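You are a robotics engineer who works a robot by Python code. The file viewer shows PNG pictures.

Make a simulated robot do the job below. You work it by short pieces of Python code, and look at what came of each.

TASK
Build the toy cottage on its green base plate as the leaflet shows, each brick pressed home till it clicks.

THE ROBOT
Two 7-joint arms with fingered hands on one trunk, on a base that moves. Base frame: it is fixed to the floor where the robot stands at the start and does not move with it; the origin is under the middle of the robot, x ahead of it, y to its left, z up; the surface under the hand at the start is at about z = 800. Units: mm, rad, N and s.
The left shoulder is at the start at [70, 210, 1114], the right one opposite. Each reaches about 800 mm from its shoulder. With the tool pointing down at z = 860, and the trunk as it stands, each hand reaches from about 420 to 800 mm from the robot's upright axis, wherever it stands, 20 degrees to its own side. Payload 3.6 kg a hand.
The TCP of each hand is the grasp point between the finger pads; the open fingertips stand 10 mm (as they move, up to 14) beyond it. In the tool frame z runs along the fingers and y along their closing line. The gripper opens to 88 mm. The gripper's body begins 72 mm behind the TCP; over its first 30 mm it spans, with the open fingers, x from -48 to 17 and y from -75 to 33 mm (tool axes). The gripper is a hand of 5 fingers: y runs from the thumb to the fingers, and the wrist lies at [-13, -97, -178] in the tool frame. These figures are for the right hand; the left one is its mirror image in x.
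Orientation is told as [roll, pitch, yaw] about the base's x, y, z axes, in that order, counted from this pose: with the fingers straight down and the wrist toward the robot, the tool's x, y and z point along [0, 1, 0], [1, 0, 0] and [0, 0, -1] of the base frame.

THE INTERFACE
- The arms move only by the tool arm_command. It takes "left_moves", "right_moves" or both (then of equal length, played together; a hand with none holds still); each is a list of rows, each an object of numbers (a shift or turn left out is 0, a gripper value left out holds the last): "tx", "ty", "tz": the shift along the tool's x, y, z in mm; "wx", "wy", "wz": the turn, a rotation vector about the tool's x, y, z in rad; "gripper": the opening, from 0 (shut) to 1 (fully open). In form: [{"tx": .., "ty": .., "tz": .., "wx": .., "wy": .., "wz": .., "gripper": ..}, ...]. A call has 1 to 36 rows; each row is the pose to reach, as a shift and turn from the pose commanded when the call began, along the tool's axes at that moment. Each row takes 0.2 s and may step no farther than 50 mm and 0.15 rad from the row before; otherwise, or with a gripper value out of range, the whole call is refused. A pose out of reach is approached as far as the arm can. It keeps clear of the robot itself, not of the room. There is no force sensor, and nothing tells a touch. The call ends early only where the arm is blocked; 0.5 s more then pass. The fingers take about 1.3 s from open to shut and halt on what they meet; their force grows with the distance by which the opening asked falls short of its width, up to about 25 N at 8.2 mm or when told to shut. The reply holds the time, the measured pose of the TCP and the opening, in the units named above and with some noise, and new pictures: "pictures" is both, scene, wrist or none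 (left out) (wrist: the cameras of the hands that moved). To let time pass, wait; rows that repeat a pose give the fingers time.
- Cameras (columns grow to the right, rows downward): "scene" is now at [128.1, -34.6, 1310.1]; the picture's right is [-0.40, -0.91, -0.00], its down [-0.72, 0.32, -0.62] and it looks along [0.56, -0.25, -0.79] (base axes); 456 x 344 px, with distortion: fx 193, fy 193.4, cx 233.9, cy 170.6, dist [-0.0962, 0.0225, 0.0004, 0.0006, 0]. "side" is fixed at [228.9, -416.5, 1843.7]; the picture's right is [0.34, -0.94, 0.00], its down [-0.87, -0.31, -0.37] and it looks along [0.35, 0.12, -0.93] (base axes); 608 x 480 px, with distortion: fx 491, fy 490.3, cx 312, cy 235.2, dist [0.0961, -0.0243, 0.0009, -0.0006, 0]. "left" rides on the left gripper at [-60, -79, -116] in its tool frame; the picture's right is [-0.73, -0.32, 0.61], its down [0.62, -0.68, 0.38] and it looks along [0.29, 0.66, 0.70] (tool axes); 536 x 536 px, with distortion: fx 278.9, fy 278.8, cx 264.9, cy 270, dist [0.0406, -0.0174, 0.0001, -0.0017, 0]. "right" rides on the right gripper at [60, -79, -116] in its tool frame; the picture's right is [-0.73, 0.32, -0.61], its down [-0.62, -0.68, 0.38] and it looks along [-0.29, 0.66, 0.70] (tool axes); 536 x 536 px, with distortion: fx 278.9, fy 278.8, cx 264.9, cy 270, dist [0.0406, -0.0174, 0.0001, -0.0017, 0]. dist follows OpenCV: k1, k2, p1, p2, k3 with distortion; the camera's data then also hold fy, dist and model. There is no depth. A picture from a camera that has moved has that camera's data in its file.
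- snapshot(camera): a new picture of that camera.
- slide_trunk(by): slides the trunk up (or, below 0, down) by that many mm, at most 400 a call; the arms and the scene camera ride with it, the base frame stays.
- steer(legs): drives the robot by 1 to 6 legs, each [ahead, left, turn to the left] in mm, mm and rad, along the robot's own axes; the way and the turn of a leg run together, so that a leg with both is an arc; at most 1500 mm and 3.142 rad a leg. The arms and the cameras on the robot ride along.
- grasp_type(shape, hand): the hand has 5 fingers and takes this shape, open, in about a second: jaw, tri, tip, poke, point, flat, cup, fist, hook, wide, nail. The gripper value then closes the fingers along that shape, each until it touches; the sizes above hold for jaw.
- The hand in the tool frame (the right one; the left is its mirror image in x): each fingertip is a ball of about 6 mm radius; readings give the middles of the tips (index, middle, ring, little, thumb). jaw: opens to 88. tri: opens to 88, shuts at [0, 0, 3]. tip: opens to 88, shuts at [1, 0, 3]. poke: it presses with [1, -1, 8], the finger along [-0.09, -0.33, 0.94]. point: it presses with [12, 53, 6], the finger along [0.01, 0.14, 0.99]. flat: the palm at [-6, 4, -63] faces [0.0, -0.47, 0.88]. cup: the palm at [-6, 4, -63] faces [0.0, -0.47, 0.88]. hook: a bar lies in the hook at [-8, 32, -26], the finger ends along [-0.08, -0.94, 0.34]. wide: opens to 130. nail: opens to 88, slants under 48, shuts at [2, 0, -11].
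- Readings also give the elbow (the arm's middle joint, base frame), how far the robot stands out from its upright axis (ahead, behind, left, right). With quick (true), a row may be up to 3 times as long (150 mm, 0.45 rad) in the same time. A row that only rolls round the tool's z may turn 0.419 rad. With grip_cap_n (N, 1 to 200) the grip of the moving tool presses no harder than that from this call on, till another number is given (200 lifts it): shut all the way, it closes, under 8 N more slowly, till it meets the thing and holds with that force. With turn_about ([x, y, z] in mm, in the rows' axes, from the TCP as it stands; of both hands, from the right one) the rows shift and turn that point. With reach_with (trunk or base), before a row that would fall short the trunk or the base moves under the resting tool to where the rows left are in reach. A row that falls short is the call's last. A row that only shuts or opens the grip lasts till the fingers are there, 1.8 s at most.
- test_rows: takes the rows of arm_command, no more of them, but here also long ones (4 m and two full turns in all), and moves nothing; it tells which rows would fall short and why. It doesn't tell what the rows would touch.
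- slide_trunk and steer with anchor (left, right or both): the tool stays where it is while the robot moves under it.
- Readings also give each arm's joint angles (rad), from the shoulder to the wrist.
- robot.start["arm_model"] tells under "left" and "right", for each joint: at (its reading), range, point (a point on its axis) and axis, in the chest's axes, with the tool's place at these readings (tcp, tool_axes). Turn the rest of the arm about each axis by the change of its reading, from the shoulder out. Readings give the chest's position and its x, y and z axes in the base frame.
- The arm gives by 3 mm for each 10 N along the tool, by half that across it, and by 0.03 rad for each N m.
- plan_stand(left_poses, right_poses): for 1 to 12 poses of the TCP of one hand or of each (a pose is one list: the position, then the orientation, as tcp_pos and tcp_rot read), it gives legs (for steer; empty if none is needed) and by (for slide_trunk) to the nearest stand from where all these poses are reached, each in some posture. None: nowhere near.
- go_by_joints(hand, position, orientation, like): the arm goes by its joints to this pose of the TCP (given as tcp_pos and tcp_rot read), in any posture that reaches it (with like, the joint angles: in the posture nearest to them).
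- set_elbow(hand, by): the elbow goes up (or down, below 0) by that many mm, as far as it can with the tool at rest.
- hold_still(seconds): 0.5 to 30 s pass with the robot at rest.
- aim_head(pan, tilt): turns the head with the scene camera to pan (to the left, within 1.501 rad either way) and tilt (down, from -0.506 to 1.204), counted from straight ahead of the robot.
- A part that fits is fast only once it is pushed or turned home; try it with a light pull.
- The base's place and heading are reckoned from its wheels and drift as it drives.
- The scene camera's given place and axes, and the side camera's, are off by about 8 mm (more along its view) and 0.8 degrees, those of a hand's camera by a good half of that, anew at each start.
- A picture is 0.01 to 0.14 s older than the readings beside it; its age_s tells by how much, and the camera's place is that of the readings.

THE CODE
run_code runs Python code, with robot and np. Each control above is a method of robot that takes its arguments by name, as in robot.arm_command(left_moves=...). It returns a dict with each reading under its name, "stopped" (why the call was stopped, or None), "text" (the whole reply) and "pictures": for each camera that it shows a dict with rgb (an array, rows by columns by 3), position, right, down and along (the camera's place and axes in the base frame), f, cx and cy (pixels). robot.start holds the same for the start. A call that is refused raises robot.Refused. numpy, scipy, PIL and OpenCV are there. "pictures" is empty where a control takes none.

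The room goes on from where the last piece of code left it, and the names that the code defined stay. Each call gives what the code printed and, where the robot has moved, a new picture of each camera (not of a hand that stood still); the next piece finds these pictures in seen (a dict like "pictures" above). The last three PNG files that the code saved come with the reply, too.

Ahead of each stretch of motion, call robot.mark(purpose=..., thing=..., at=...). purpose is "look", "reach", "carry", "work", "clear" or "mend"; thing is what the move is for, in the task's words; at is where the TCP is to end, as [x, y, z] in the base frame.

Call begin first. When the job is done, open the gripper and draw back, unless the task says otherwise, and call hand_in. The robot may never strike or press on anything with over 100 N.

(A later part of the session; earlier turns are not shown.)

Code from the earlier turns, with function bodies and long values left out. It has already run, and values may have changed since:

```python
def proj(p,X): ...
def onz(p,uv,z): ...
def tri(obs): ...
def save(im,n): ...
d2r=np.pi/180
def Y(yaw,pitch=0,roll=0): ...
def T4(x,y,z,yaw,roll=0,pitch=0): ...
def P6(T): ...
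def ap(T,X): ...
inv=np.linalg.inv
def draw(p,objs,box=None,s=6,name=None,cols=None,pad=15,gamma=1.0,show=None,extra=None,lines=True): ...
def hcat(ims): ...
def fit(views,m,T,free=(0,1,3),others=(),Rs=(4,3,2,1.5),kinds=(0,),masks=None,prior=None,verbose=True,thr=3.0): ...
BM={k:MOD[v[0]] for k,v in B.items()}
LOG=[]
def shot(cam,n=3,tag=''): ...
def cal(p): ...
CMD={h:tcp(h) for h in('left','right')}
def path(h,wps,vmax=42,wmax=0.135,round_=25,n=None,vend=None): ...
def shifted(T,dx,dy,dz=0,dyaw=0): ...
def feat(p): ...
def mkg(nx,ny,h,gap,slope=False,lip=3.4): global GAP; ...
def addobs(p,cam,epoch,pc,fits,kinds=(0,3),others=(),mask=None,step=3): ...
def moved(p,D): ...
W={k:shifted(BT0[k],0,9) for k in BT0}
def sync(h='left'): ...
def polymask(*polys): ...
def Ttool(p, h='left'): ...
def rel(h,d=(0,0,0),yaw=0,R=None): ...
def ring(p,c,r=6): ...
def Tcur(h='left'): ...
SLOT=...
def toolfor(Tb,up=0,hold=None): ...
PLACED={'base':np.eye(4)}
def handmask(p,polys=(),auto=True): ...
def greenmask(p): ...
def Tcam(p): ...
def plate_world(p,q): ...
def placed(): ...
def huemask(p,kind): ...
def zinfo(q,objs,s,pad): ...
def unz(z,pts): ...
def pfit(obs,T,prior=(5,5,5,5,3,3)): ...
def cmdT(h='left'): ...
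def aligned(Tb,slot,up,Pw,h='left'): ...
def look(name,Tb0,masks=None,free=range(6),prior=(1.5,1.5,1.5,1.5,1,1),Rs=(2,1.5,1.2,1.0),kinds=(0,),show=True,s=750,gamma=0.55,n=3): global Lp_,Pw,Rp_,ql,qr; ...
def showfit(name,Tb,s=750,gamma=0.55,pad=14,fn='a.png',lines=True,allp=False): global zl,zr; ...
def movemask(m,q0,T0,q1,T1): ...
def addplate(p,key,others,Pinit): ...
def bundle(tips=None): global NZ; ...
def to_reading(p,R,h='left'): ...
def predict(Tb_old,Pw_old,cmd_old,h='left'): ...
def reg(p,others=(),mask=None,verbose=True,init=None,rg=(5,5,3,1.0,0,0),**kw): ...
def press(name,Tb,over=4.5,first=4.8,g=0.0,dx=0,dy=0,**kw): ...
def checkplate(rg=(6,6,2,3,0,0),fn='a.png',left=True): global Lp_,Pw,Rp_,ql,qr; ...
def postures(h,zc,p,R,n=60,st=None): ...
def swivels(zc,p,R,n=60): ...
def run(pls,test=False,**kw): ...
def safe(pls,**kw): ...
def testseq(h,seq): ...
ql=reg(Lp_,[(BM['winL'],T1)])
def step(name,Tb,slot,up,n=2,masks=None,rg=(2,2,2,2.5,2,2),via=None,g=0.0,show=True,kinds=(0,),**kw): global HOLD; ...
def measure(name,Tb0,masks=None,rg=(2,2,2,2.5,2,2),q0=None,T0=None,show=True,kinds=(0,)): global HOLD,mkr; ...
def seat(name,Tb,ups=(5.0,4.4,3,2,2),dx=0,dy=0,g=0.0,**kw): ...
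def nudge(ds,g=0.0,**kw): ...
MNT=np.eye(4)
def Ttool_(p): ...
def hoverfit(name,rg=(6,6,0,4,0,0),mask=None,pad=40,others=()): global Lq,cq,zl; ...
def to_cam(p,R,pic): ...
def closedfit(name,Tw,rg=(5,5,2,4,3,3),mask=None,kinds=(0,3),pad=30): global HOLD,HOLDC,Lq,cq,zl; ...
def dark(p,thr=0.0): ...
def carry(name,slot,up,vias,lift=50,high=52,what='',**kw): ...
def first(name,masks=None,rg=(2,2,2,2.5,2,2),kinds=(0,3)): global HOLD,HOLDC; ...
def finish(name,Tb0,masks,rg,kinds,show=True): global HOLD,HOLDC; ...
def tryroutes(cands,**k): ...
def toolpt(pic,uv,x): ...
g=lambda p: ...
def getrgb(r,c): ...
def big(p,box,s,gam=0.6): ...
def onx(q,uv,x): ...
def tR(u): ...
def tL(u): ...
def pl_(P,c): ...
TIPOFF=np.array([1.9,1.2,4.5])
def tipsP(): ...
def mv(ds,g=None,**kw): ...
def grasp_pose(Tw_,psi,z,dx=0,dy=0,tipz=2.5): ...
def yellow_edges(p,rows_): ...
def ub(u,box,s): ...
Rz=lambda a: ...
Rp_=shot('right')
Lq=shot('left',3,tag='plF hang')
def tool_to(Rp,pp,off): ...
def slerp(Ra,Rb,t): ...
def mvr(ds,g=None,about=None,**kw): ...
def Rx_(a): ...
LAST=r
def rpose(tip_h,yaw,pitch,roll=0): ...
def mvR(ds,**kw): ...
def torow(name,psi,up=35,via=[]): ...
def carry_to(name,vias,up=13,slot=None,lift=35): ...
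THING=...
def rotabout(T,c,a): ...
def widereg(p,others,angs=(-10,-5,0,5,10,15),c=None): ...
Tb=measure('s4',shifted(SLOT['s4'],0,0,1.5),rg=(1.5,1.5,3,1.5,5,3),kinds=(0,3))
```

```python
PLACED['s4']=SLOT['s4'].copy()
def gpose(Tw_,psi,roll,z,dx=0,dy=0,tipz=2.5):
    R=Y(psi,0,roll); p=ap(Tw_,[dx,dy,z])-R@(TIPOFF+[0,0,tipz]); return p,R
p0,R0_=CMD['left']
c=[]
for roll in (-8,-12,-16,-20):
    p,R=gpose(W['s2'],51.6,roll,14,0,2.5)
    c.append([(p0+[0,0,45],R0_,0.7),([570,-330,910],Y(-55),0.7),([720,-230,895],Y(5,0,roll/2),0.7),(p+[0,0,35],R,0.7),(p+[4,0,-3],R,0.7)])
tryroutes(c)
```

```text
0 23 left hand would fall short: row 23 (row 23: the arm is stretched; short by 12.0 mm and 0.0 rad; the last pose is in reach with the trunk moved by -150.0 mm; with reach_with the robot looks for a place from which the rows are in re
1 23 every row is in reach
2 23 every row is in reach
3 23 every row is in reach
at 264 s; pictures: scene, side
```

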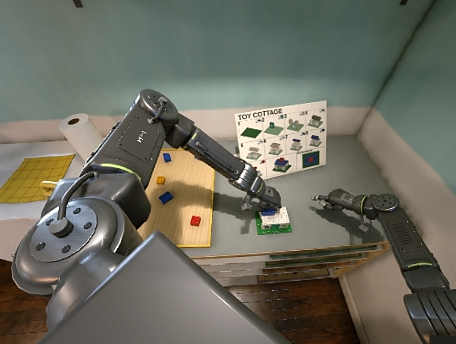

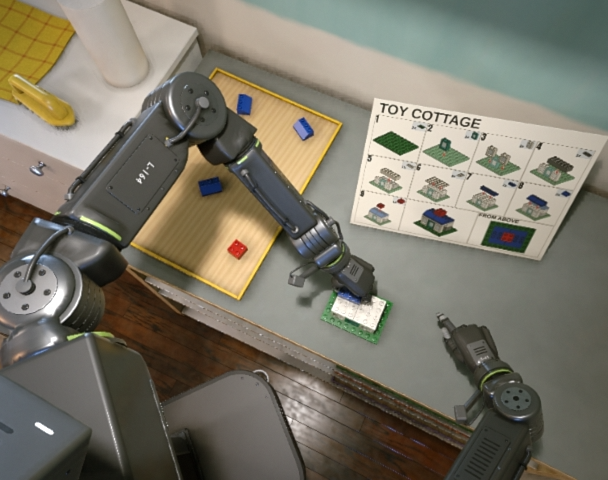

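```python
sd=shot('side'); sc=shot('scene')
for a_,b_ in [((351,223),(243,184)),((373.5,97),(234.5,112.5))]:
    X,e=tri([(sd,np.array(a_,float)),(sc,np.array(b_,float))]); print(X.round(0),e)
print(onz(sd,np.array([351.,223]),796.3), onz(sd,np.array([356.,180]),796.3))
save(hcat([big(sd,(300,80,420,240),5),big(sc,(200,100,280,200),8)]),'a.png')
```

```text
[ 690. -347.  777.] [array([-0.8, -1.2]), array([0.6, 0.4])]
[ 828. -325. 1064.] [array([-0.4, -0.5]), array([0.3, 0.1])]
[[ 679.72106008 -350.87755102  796.3       ]] [[ 790.49931292 -327.30322803  796.3       ]]
at 264 s; pictures: a.png
```

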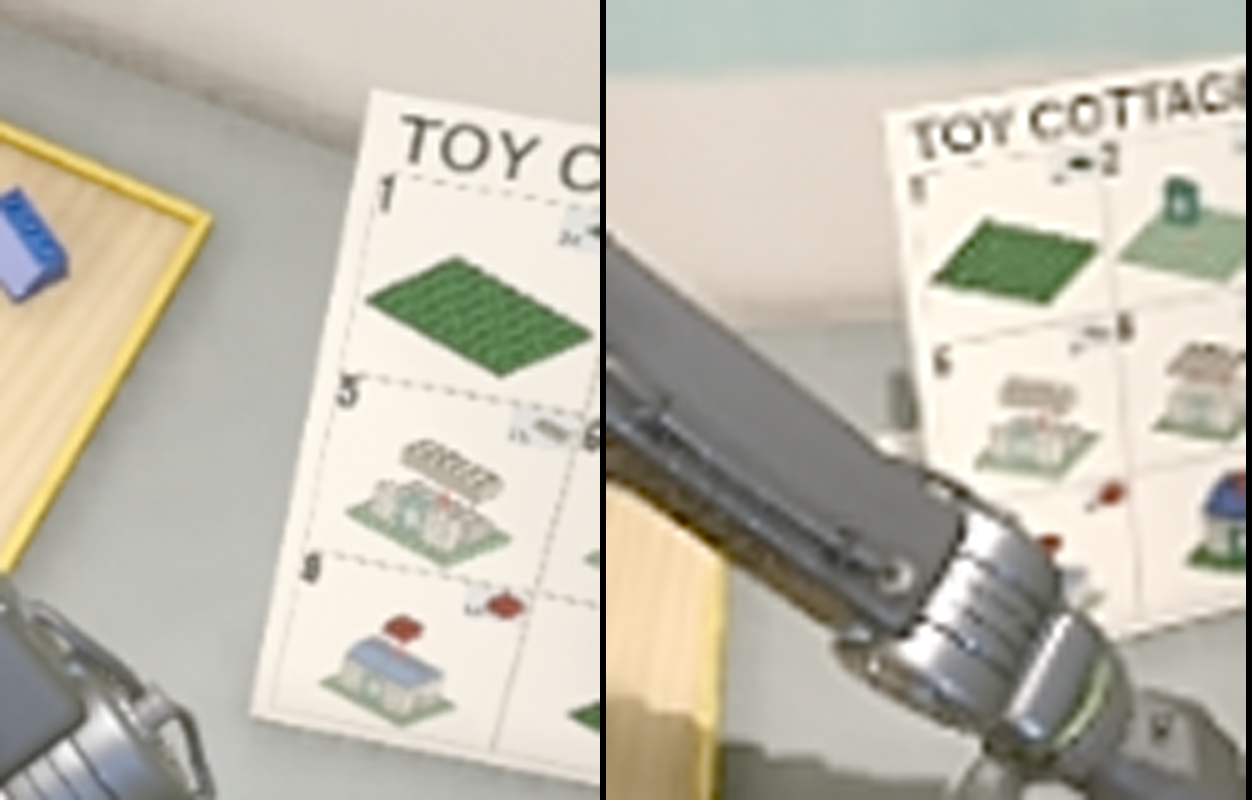

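```python
def leave(gopen,ups=(7,18),vias=(),thing='',at=None,nxt='',cap=10,wmax=0.14,hold=1):
    p0,R0_=CMD['left']
    robot.mark(purpose='clear',thing=thing,at=(p0+[0,0,ups[-1]]).round(0).tolist())
    pl0=[(p0+[0,0,2],R0_,gopen)]*hold+[(p0+[0,0,u],R0_,gopen) for u in ups]
    return pl0
p,R=gpose(W['s2'],51.6,-14,14,0,2.5)
p0,R0_=CMD['left']
robot.mark(purpose='clear',thing=THING['s4'],at=(p0+[0,0,7]).round(0).tolist())
ok=safe({'left':[(p0,R0_,60/88)]},grip_cap_n=10)
robot.mark(purpose='reach',thing=THING['s2'],at=p.round(0).tolist())
pl0=[(p0+[0,0,9],R0_,60/88)]
sv=CMD['left']; CMD['left']=pl0[-1][:2]
pl=path('left',[(p0+[0,0,50],R0_,60/88),([560,-315,915],Y(-55),60/88),([700,-190,895],Y(5,0,-7),60/88),(p+[0,0,33],R,60/88)],wmax=0.14)
CMD['left']=sv
ok=ok and safe({'left':pl0+pl})
T=hoverfit('s2',rg=(8,8,0,5,0,0),pad=60)
```

```text
1 rows: every row is in reach
left fingertips at the last pose, as now bent (base frame): [[490.0, -423.0, 856.0], [500.0, -398.0, 908.0], [514.0, -397.0, 914.0], [524.0, -397.0, 917.0], [489.0, -370.0, 857.0]]
left at [ 493.1 -398.4  860.4] rpy [ -0.69  -0.69 -96.77] err [ 3.3  0.4 -1.7] [ 0.07 -0.22  0.22] open 61.7 q [ 1.48  0.83 -2.27  1.78  0.77 -0.22  0.66] chest z 1278.0 t 265.9
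22 rows: every row is in reach
left fingertips at the last pose, as now bent (base frame): [[883.0, -126.0, 853.0], [843.0, -148.0, 893.0], [829.0, -141.0, 896.0], [820.0, -135.0, 898.0], [835.0, -185.0, 853.0]]
left at [ 857.9 -156.   854.5] rpy [-13.92   0.    51.51] err [ 1.5  0.2 -2.4] [ 0.05  0.06 -0.09] open 60.8 q [ 1.1   0.9  -1.68  0.81  0.87 -0.97  2.13] chest z 1275.1 t 270.9
fit [ 851.14 -152.84  802.6  -127.96    0.      0.  ] n [206] med 0.26
expected [ 855.1 -153.6  802.6 -128.4    0.     0. ]
at 271 s; pictures: scene, left, side, a.png
```

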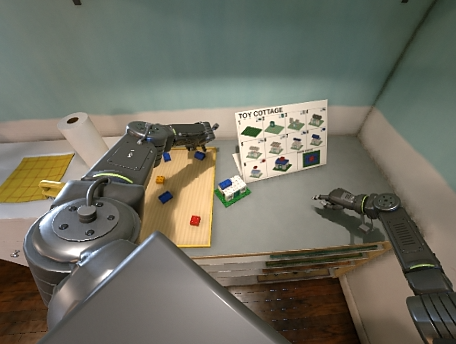

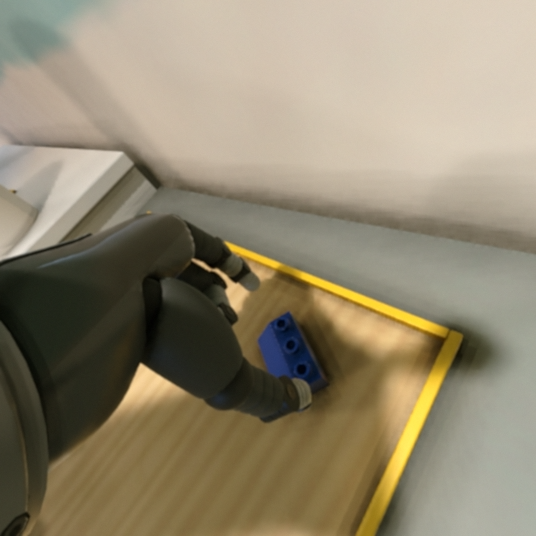

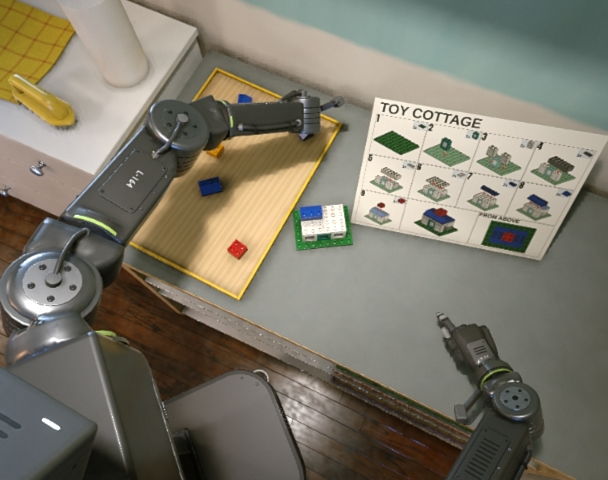

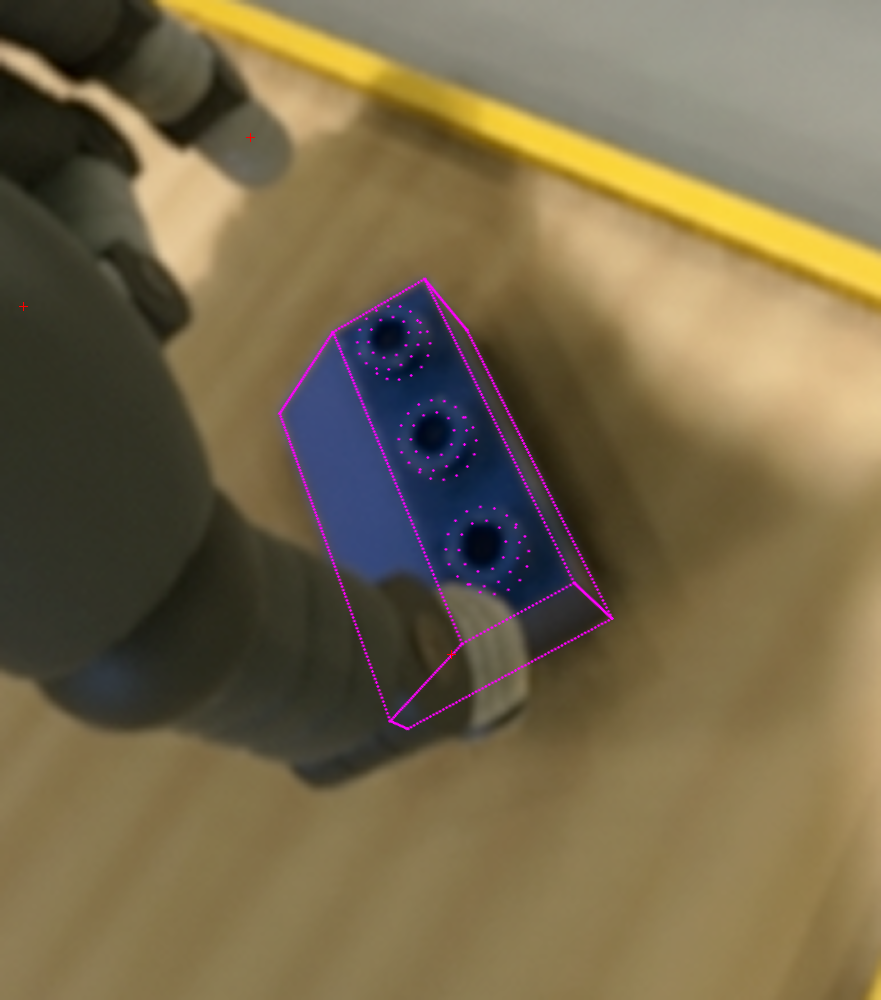

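```python
W['s2']=T; T_s2=T; Lq_s2=Lq
sd=shot('side',5); sc=shot('scene',5); pr=shot('right')
save(hcat([big(sd,(280,185,380,265),9,0.8),big(sc,(200,165,265,220),12,0.8)]),'a.png')
save(big(pr,(0,0,300,220),4,0.6),'b.png')
# side-camera offset from the earlier picture with the house at a known place
prev=[p for p in LOG if p['cam']=='side']; print(len(prev))
for uv in [(293.5,204.5),(346.5,199),(353.5,244),(296,249.5)]: print(onz(sd,np.array(uv),802.7).round(0))
```

```text
9
[[ 676. -210.  803.]]
[[ 732. -322.  803.]]
[[ 630. -373.  803.]]
[[ 573. -255.  803.]]
at 271 s; pictures: a.png, b.png
```

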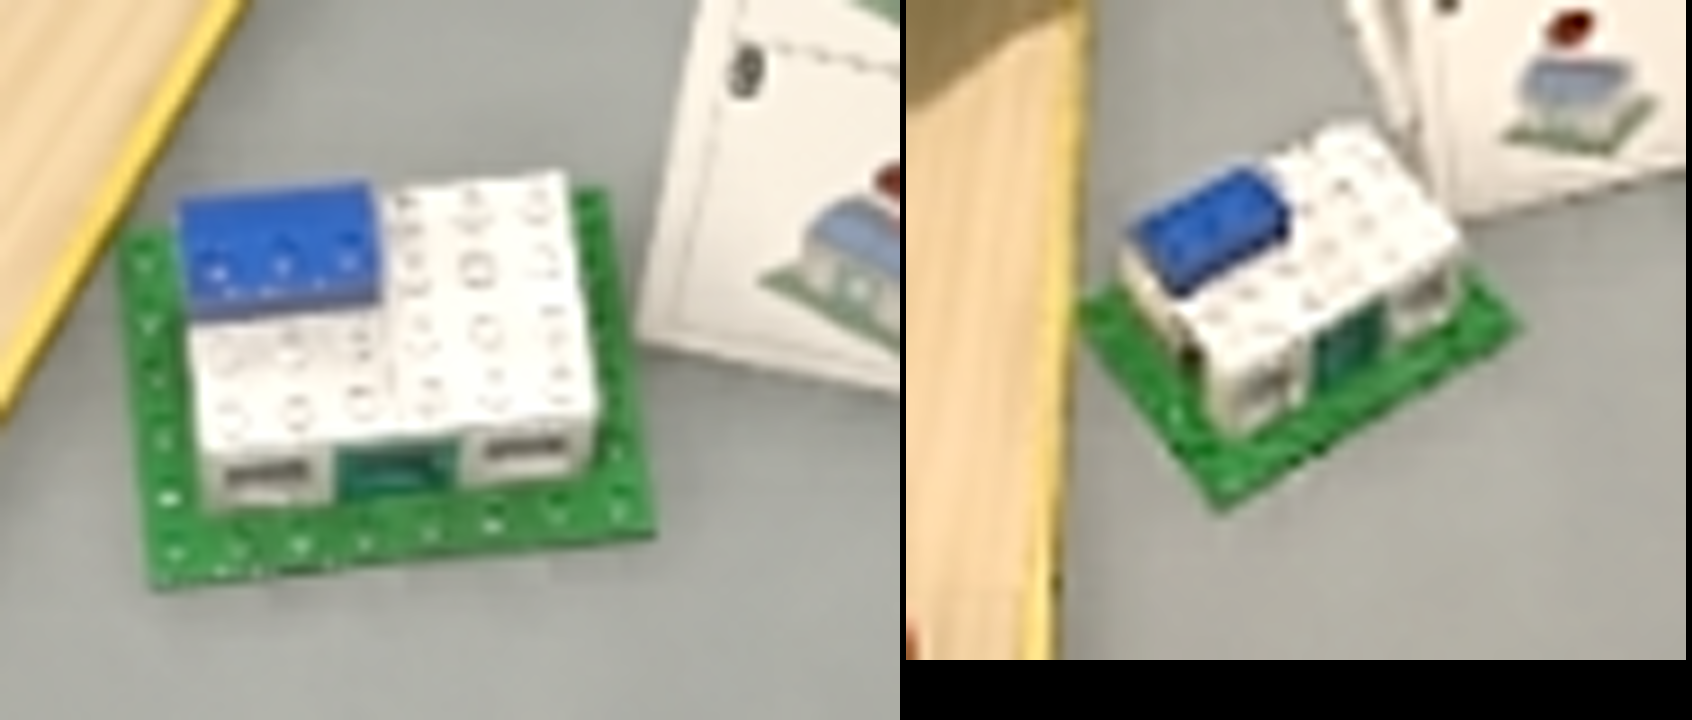

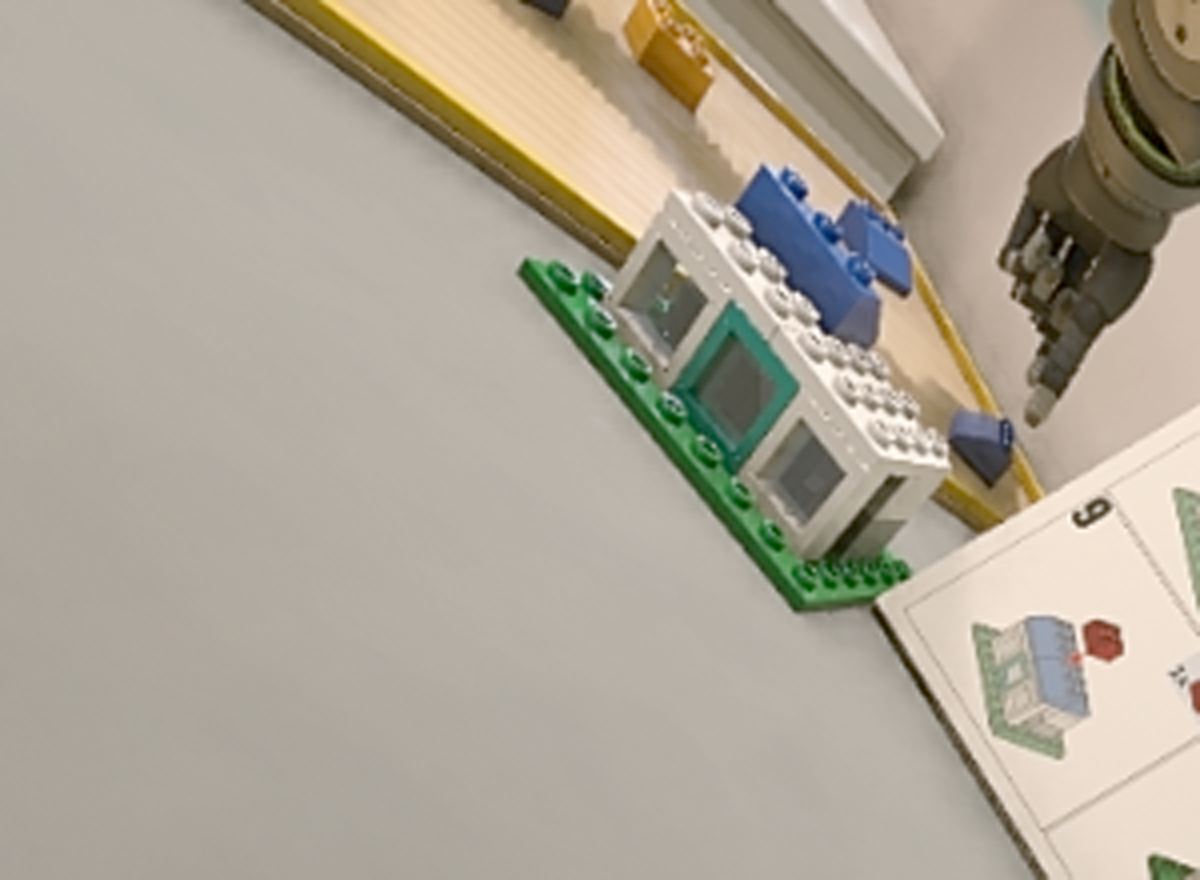

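```python
X=[]
for uvr,uvs,loc in [((523/4-.5,261/4-.5),None,(-64,-48,6.4)),((800/4-.5,598/4-.5),None,(64,-48,6.4))]:
    X.append(onz(cal(pr),np.array(uvr),802.7)[0])
X=np.array(X); d=X[1]-X[0]; yaw=np.degrees(np.arctan2(d[1],d[0])); c=X.mean(0)+48*np.array([-np.sin(yaw*d2r),np.cos(yaw*d2r),0]); print(X.round(0),np.linalg.norm(d),yaw,c)
W['base']=T4(c[0],c[1],796.3,yaw)
q=reg(pr,[],rg=(8,8,3,3,0,0)); x=P6(plate_world(pr,q)); print(x.round(1))
save(draw(q,placed(),s=900,gamma=0.6),'a.png')
W['base']=T4(x[0],x[1],796.3,x[3])
HOME=T4(464,-428,796.3,-97)
def hgrip(Th,z=46.5): return gpose(Th,P6(Th)[3]+90,0,z,0,0,tipz=2.0)
p,R=hgrip(W['base']); ph,Rh=hgrip(HOME); print(p,ph)
p0,R0_=CMD['left']
tryroutes([[(p0+[-40,-10,50],R0_,0.8),(p+[10,10,60],R,1.0),(p+[0,0,40],R,1.0),(p,R,1.0),(p+[-58,-16,0],R,1.0),(ph,Rh,1.0),(ph+[0,0,60],Rh,1.0)]])
```

```text
[[ 555. -259.  803.]
 [ 612. -368.  803.]] 122.49778338255852 -62.636558533123036 [ 626.15176652 -291.09032034  802.7       ]
reg right [ 0.22  0.13 -0.19 -0.01  0.02  0.01] n 1713 med 0.28
[ 630.5 -287.6  795.8  -63.4    0.5   -0. ]
[ 630.26787405 -289.82895865  849.3       ] [ 462.57739287 -429.73959448  849.3       ]
0 17 every row is in reach
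at 271 s; pictures: scene, side, a.png
```

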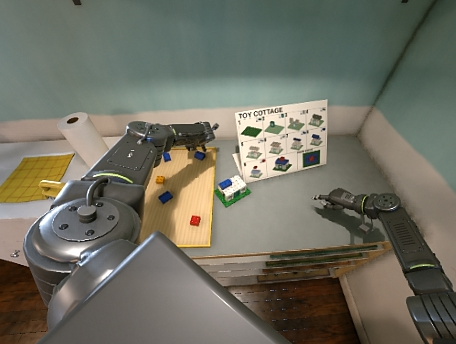

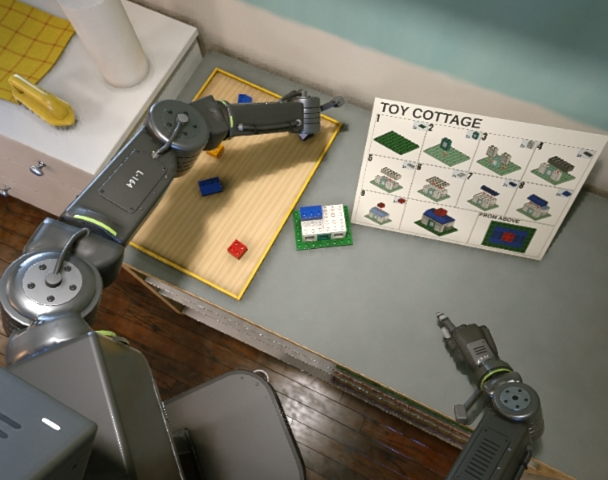

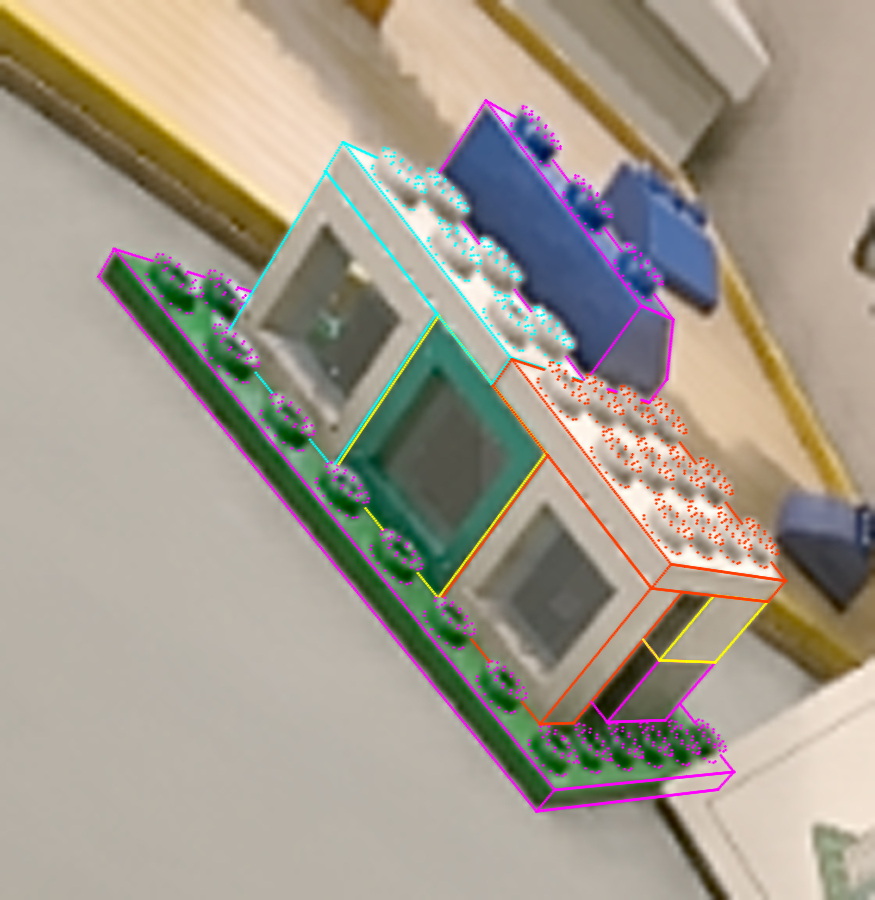

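```python
robot.mark(purpose='mend',thing='cottage on its base plate (dragged out of place)',at=p.round(0).tolist())
pl=path('left',[(p0+[-35,-5,42],R0_,0.8),(p+[25,22,62],R,1.0),(p+[0,0,43],R,1.0)],vmax=40)
ok=safe({'left':pl},grip_cap_n=9)
Lq=shot('left'); q=reg(Lq,[],rg=(8,8,3,3,0,0)); Pw=plate_world(Lq,q); print(P6(Pw).round(1)); ql=q
print(tipsP()[[0,4]].round(1))
save(draw(q,placed(),s=900,gamma=0.6,extra=proj(q,tipsP())),'a.png')
```

```text
9 rows: every row is in reach
left fingertips at the last pose, as now bent (base frame): [[664.0, -274.0, 887.0], [626.0, -285.0, 930.0], [617.0, -274.0, 936.0], [612.0, -266.0, 942.0], [599.0, -307.0, 888.0]]
left at [ 631.8 -290.9  888.5] rpy [ 0.06 -0.23 26.81] err [ 1.5 -1.1 -3.8] [ 0.15 -0.18  0.18] open 83.4 q [ 1.46  0.86 -2.12  1.75  0.86 -1.42  2.43] chest z 1277.6 t 273.3
reg left [ 0.01  0.01  0.   -0.    0.   -0.  ] n 1215 med 0.37
[ 629.8 -284.9  797.   -63.2   -0.5   -0.1]
[[  4.7  49.7  86.1]
 [  4.  -50.2  86.3]]
at 273 s; pictures: scene, left, side, a.png
```

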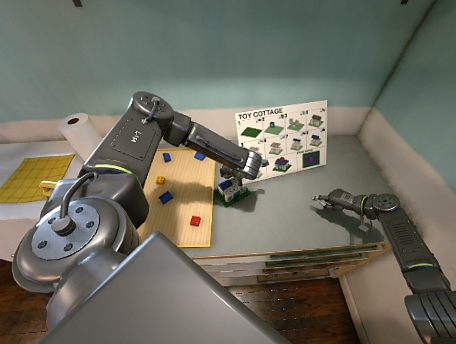

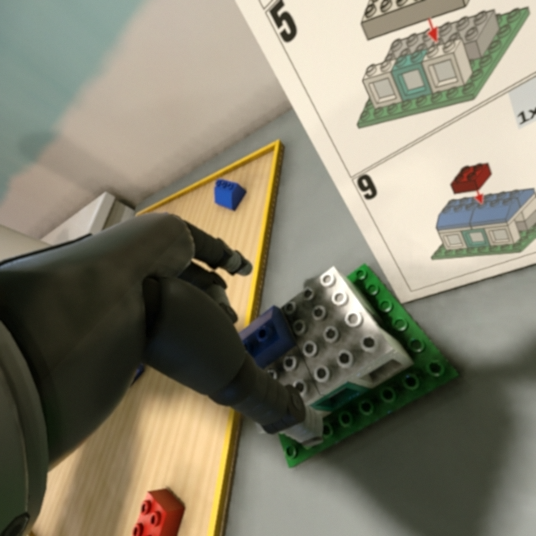

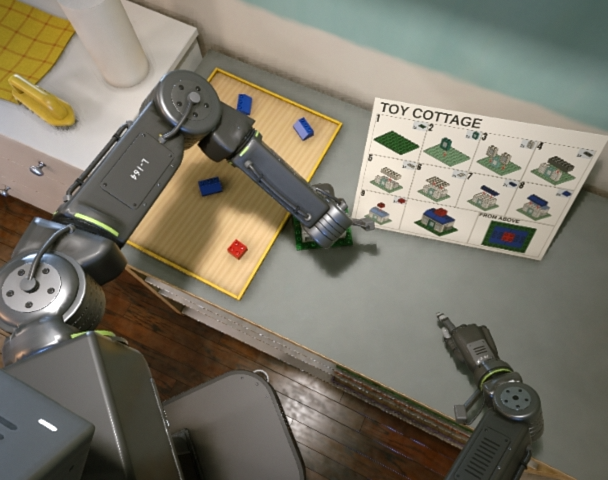

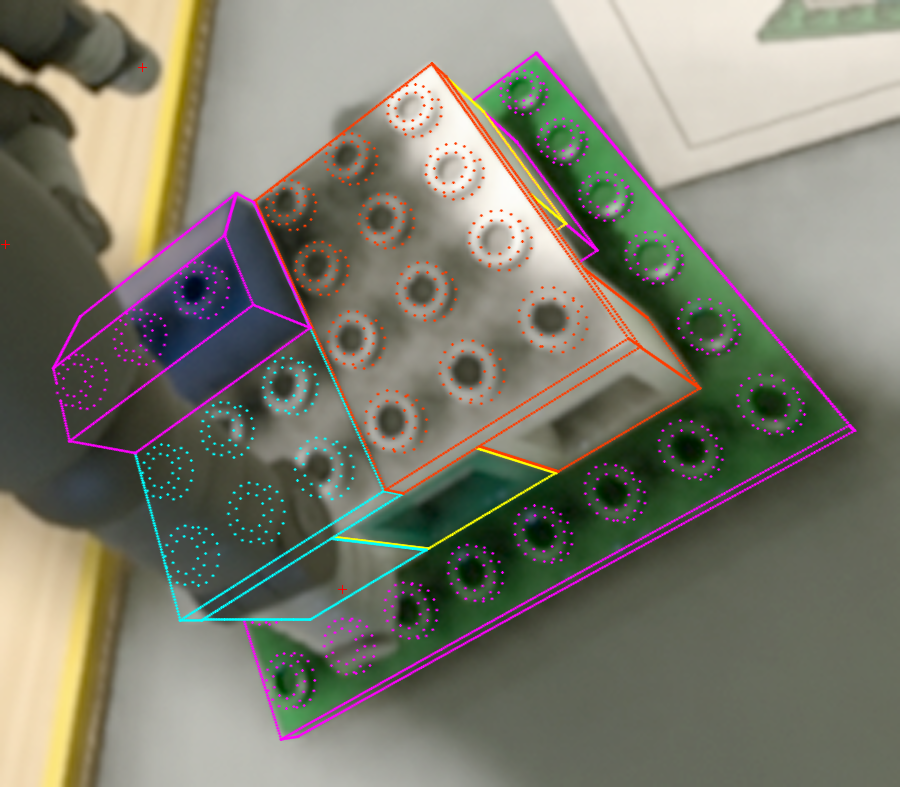

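```python
ok=mv([(12,0,-6),(21,0.3,-18),(22,0.3,-32),(22,0.3,-39.3),(22,0.3,-39.3)],g=[0.93,0.9,0.9,0.9,0.0],grip_cap_n=8)
W['base']=T4(*P6(Pw)[:2],796.3,P6(Pw)[3])
Lq=shot('left'); q=reg(Lq,[],rg=(6,6,3,3,0,0)); Pw=plate_world(Lq,q); print(P6(Pw).round(1)); ql=q
print(tipsP().round(1))
pr=shot('right'); save(hcat([draw(q,placed(),s=800,gamma=0.6,extra=proj(q,tipsP())),big(pr,(110,0,270,160),5)]),'a.png')
```

```text
5 rows: every row is in reach
left fingertips at the last pose, as now bent (base frame): [[686.0, -287.0, 849.0], [636.0, -305.0, 890.0], [627.0, -294.0, 896.0], [622.0, -285.0, 902.0], [597.0, -332.0, 849.0]]
left at [ 641.6 -309.1  850.3] rpy [ 0.17 -0.23 26.81] err [ 1.5  0.4 -2.7] [ 0.26 -0.13  0.18] open 58.8 q [ 1.43  0.73 -2.19  1.57  0.89 -1.31  2.45] chest z 1275.1 t 276.0
reg left [ 0.01  0.01 -0.01 -0.    0.    0.  ] n 1014 med 0.28
[ 628.6 -284.3  797.1  -63.4   -0.4   -0.2]
[[ 25.3  35.2  45.9]
 [ 18.7  -1.3  93.4]
 [  5.4  -5.2  98.3]
 [ -4.3  -6.1 103.1]
 [ 26.4 -35.9  44.4]]
at 276 s; pictures: scene, left, side, a.png
```

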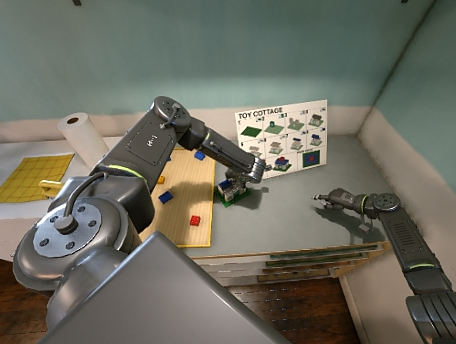

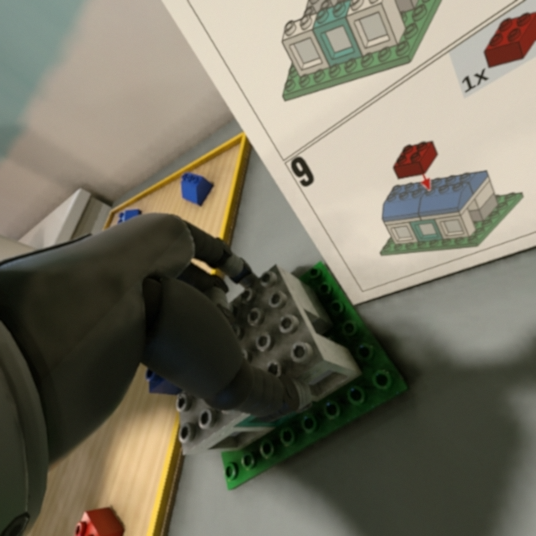

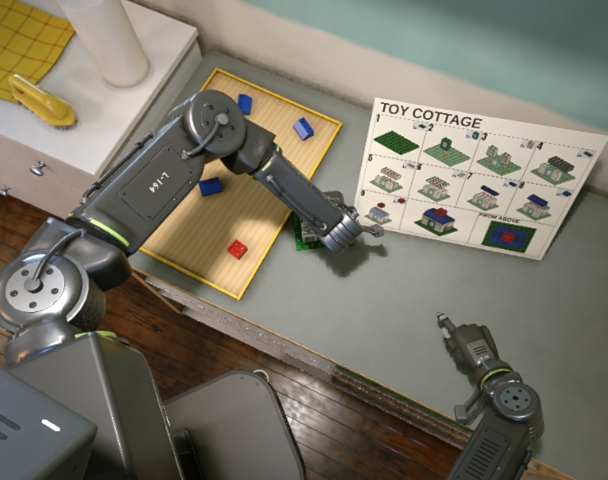

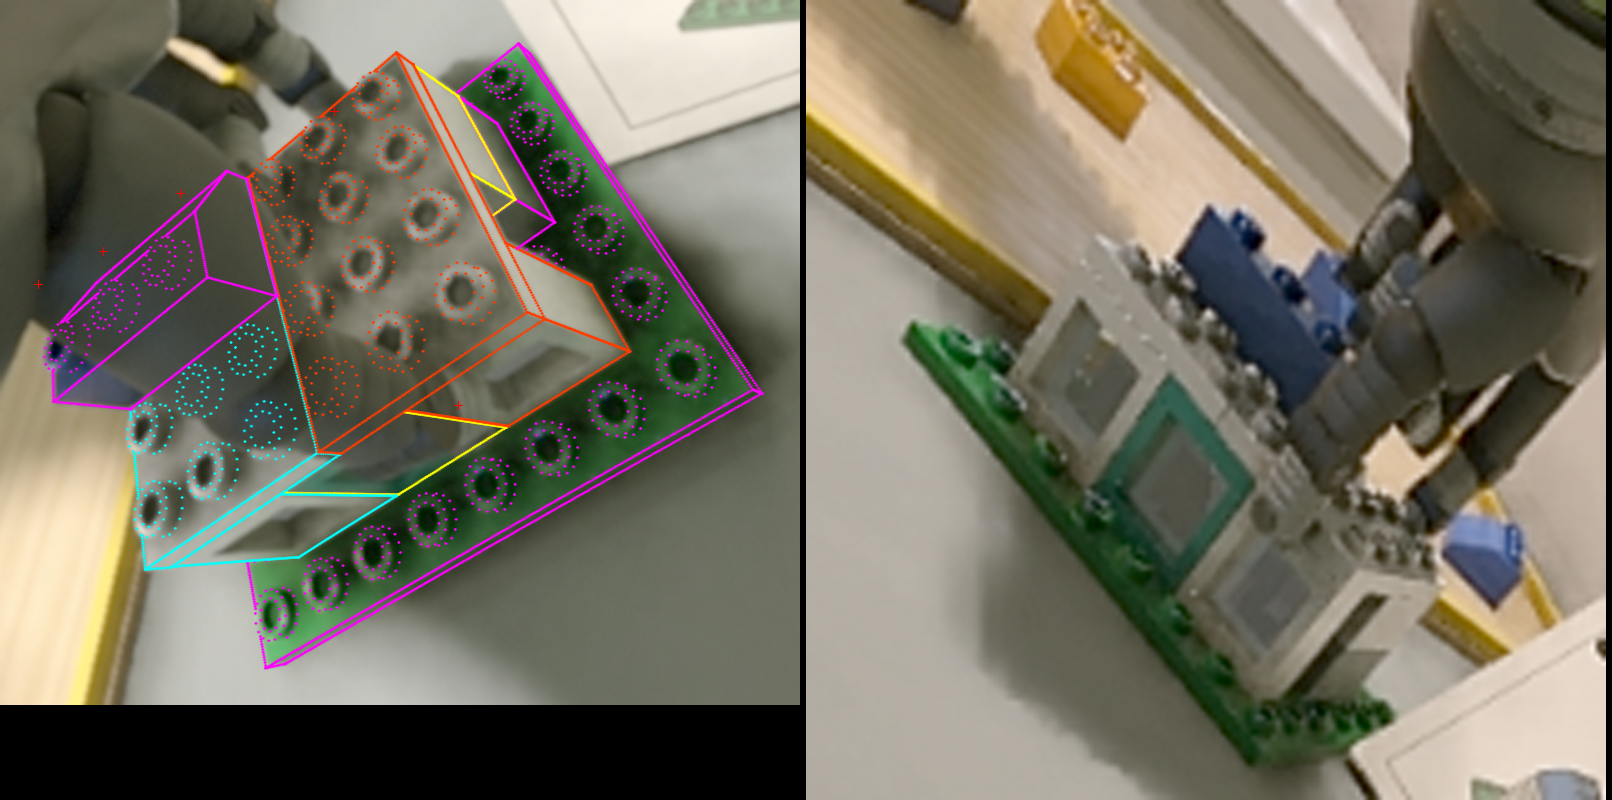

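```python
Wc=T4(629.2,-284.8,796.3,-63.3)
Tc=cmdT(); T1=T4(-52,-13,1,0)@Tc; T2=T4(0,0,1,0)@HOME@inv(Wc)@Tc
robot.mark(purpose='mend',thing='cottage on its base plate (dragged out of place)',at=T2[:3,3].round(0).tolist())
pl=path('left',[(T1[:3,3],T1[:3,:3],0.0),(T2[:3,3],T2[:3,:3],0.0)],vmax=25,wmax=0.09,round_=15)
ok=safe({'left':pl})
W['base']=HOME.copy()
Lq=shot('left'); pr=shot('right')
widereg(pr,[],angs=(-5,0,5),c=HOME[:3,3])
q=reg(Lq,[],rg=(6,6,3,3,0,0)); Pw=plate_world(Lq,q); print(P6(Pw).round(1)); ql=q; qr=reg(pr,[])
print(tipsP().round(1))
save(hcat([draw(q,placed(),s=800,gamma=0.6,extra=proj(q,tipsP())),draw(qr,placed(),s=800,gamma=0.6)]),'a.png')
```

```text
11 rows: every row is in reach
left fingertips at the last pose, as now bent (base frame): [[495.0, -459.0, 848.0], [459.0, -448.0, 896.0], [458.0, -434.0, 901.0], [458.0, -425.0, 906.0], [425.0, -451.0, 847.0]]
left at [ 461.  -454.2  851. ] rpy [ 0.34 -0.29 -6.93] err [ 1.6  0.4 -3. ] [ 0.31 -0.33  0.14] open 58.9 q [ 1.43  0.27 -2.25  1.69  0.79 -1.36  2.46] chest z 1279.4 t 279.3
-5 1390 0.2 [ 464.  -429.9  796.7  -97.     0.1   -0.5]
0 1391 0.2 [ 464.  -429.9  796.7  -97.     0.1   -0.5]
5 1389 0.2 [ 464.  -430.   796.7  -97.     0.1   -0.5]
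reg left [ 0. -0. -0. -0.  0. -0.] n 994 med 0.26
[ 463.9 -427.9  797.4  -96.8   -0.5   -0.4]
reg right [-0.01  0.06  0.06 -0.01  0.   -0.01] n 1391 med 0.2
[[ 25.4  35.1  46.5]
 [ 19.6  -1.2  97.2]
 [  5.5  -3.4 103.3]
 [ -3.8  -4.9 107.3]
 [ 26.  -36.   44.6]]
at 279 s; pictures: scene, left, side, a.png
```

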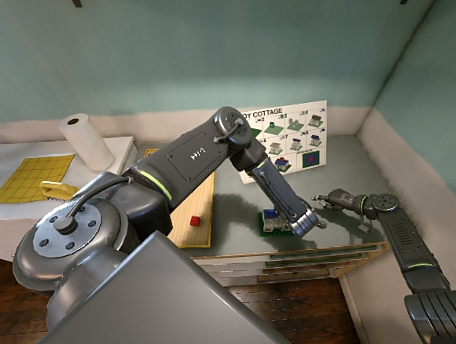

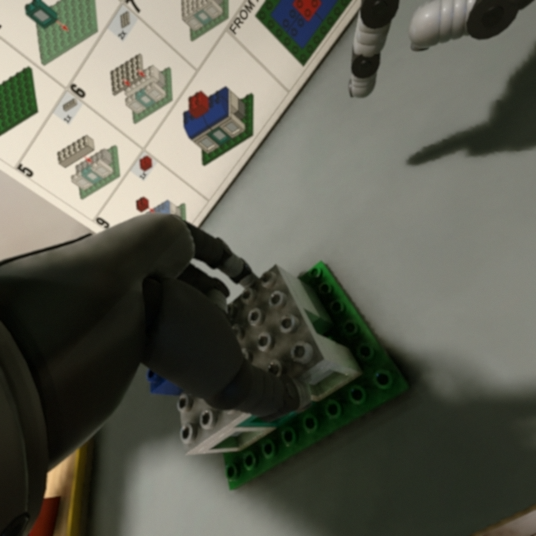

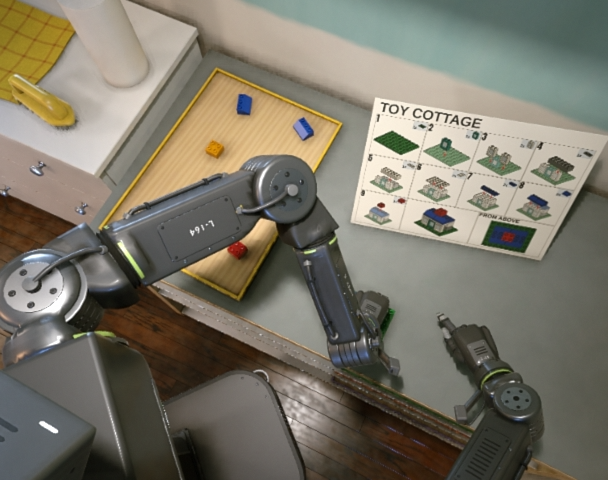

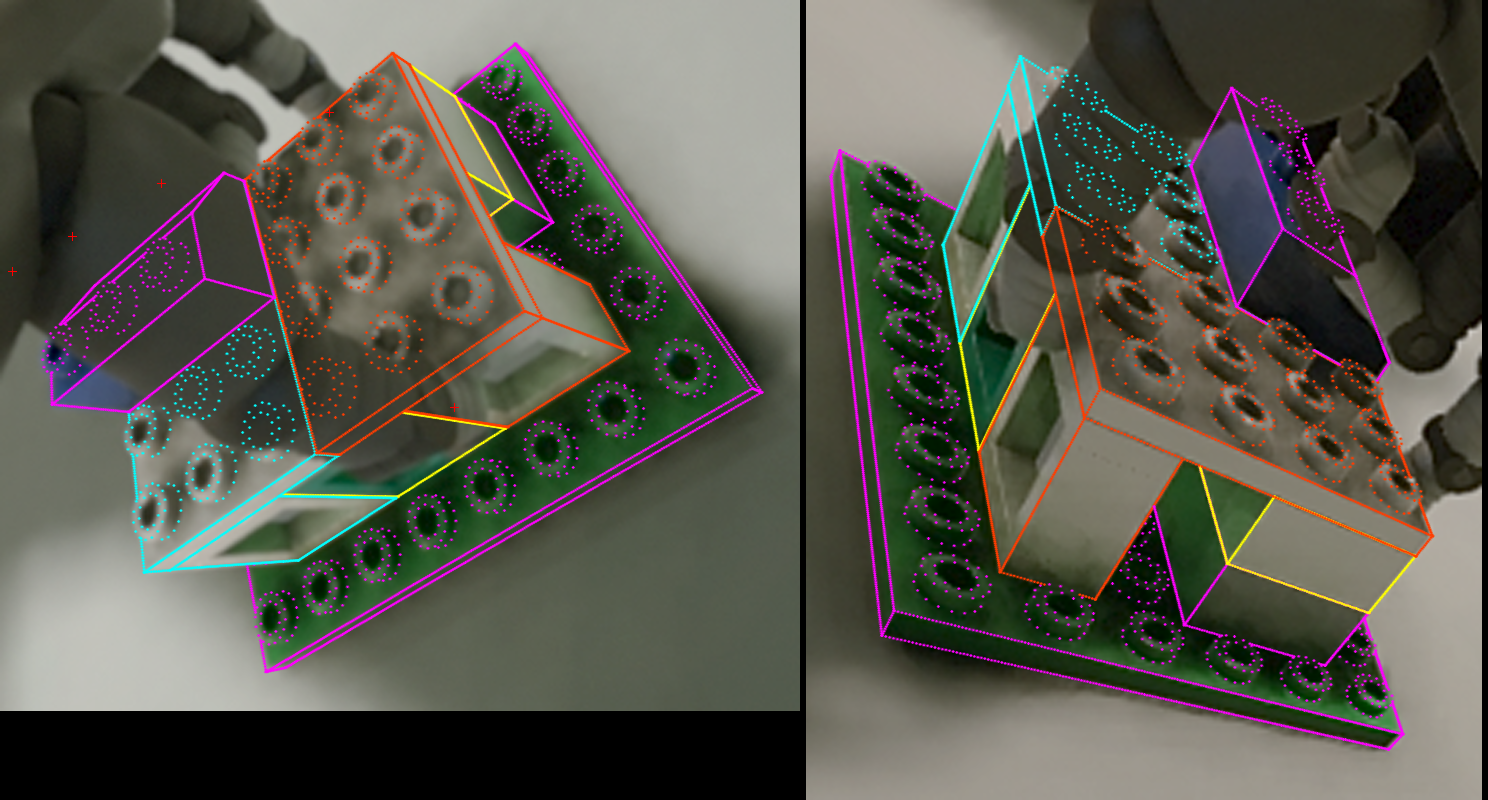

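```python
robot.mark(purpose='clear',thing='cottage',at=(CMD['left'][0]+[0,0,50]).round(0).tolist())
ok=mv([(0,0,0),(0,0,12),(0,0,34),(0,0,50)],g=0.92)
pr=shot('right'); qr=reg(pr,[]); x=P6(plate_world(pr,qr)); print(x.round(1))
oth=[(BM[k],T) for k,T in PLACED.items() if k!='s4']
Lq=shot('left'); ql=reg(Lq,[])
fit([ql,qr],BM['s4'],PLACED['s4'].copy(),free=range(6),others=oth,Rs=(1.5,1.2),kinds=(0,3),prior=(1,1,1,1,1,1),verbose=True)
save(hcat([draw(ql,placed(),s=750,gamma=0.6,lines=False),draw(qr,placed(),s=750,gamma=0.6,lines=False)]),'a.png')
```

```text
4 rows: every row is in reach
left fingertips at the last pose, as now bent (base frame): [[496.0, -459.0, 898.0], [461.0, -448.0, 950.0], [460.0, -434.0, 956.0], [461.0, -424.0, 960.0], [425.0, -450.0, 897.0]]
left at [ 462.5 -454.9  900.5] rpy [ 0.34 -0.29 -6.93] err [ 2.6 -0.6 -3.5] [ 0.31 -0.33  0.14] open 79.6 q [ 1.6   0.28 -2.27  1.82  0.9  -1.38  2.47] chest z 1276.0 t 281.6
reg right [-0.01  0.01  0.01 -0.   -0.   -0.  ] n 1520 med 0.23
[ 464.9 -429.5  796.5  -96.9    0.1   -0.2]
reg left [ 0.04  0.03 -0.02 -0.01  0.01  0.  ] n 1158 med 0.31
fit [-24.41  16.15  51.36 180.17  -0.41  -0.13] n [92, 203] med 0.2
at 282 s; pictures: scene, left, side, a.png
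```

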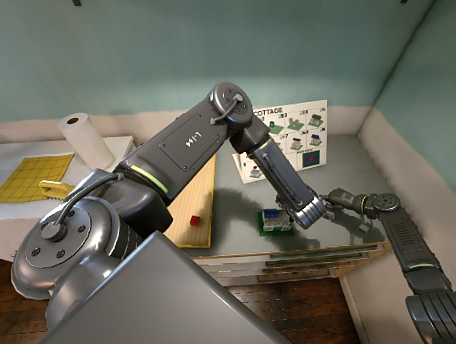

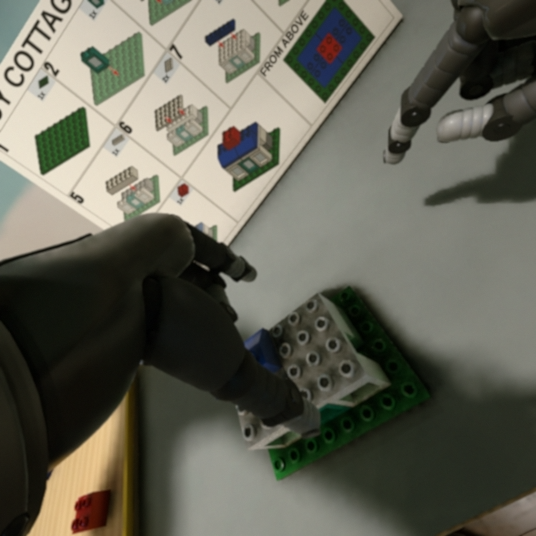

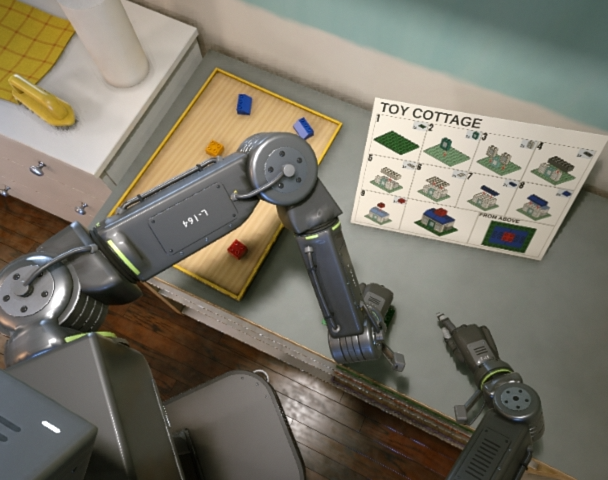

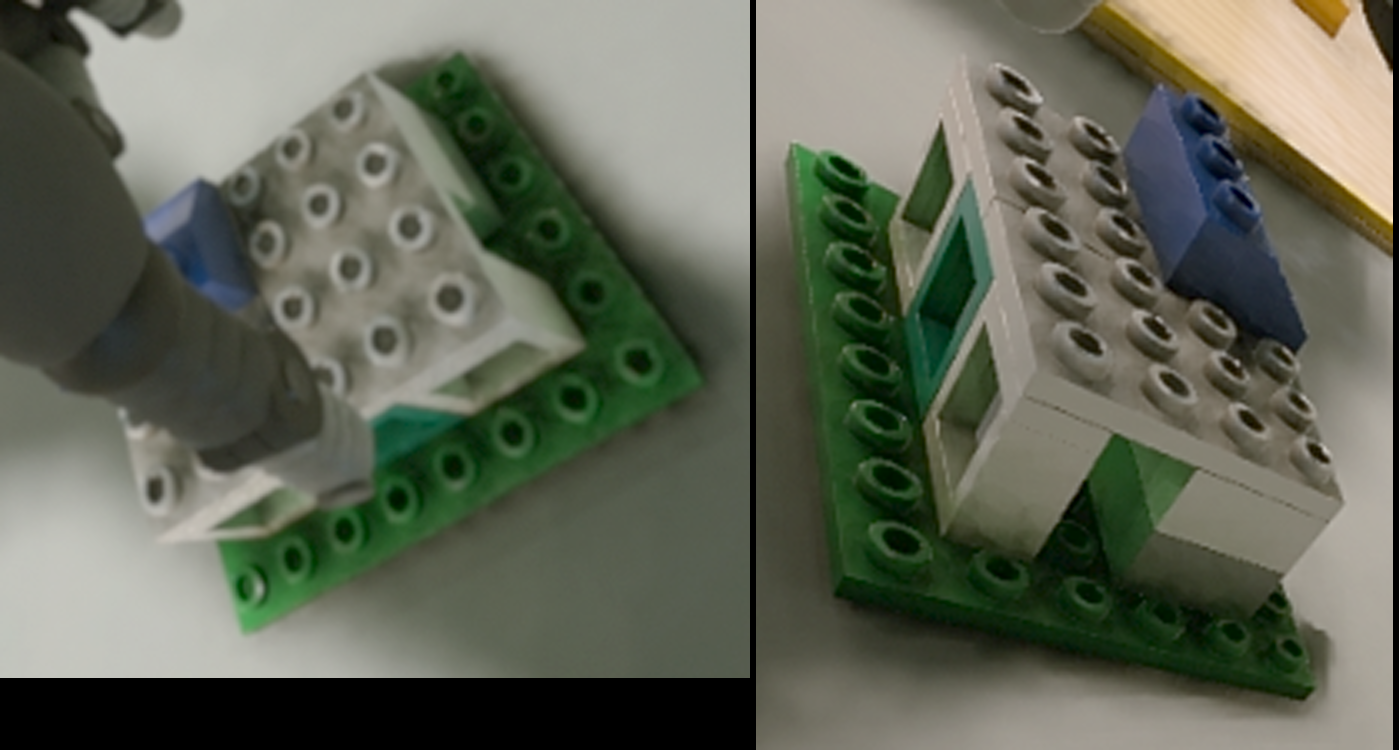

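```python
W['base']=T4(464.6,-429,796.3,-96.9)
p,R=gpose(W['s2'],52.0,-14,15,0,2.5)
robot.mark(purpose='reach',thing=THING['s2'],at=p.round(0).tolist())
pl=path('left',[([565,-315,915],Y(10),0.8),([700,-195,895],Y(32,0,-7),62/88),(p+[0,0,30],R,60/88)],wmax=0.14)
ok=safe({'left':pl},grip_cap_n=10)
T=hoverfit('s2',rg=(6,6,0,4,0,0),pad=50)
```

```text
14 rows: every row is in reach
left fingertips at the last pose, as now bent (base frame): [[882.0, -121.0, 850.0], [839.0, -147.0, 890.0], [825.0, -140.0, 893.0], [816.0, -134.0, 896.0], [825.0, -192.0, 851.0]]
left at [ 855.1 -155.5  853.7] rpy [-13.98  -0.17  52.08] err [ 2.6 -0.1 -1.2] [ 0.15 -0.09  0.08] open 62.5 q [ 1.27  0.87 -2.08  0.83  1.08 -0.89  2.24] chest z 1272.9 t 285.6
fit [ 851.91 -154.37  802.6  -128.03    0.      0.  ] n [212] med 0.18
expected [ 851.1 -152.8  802.6 -128.     0.     0. ]
at 286 s; pictures: scene, left, side, a.png
```

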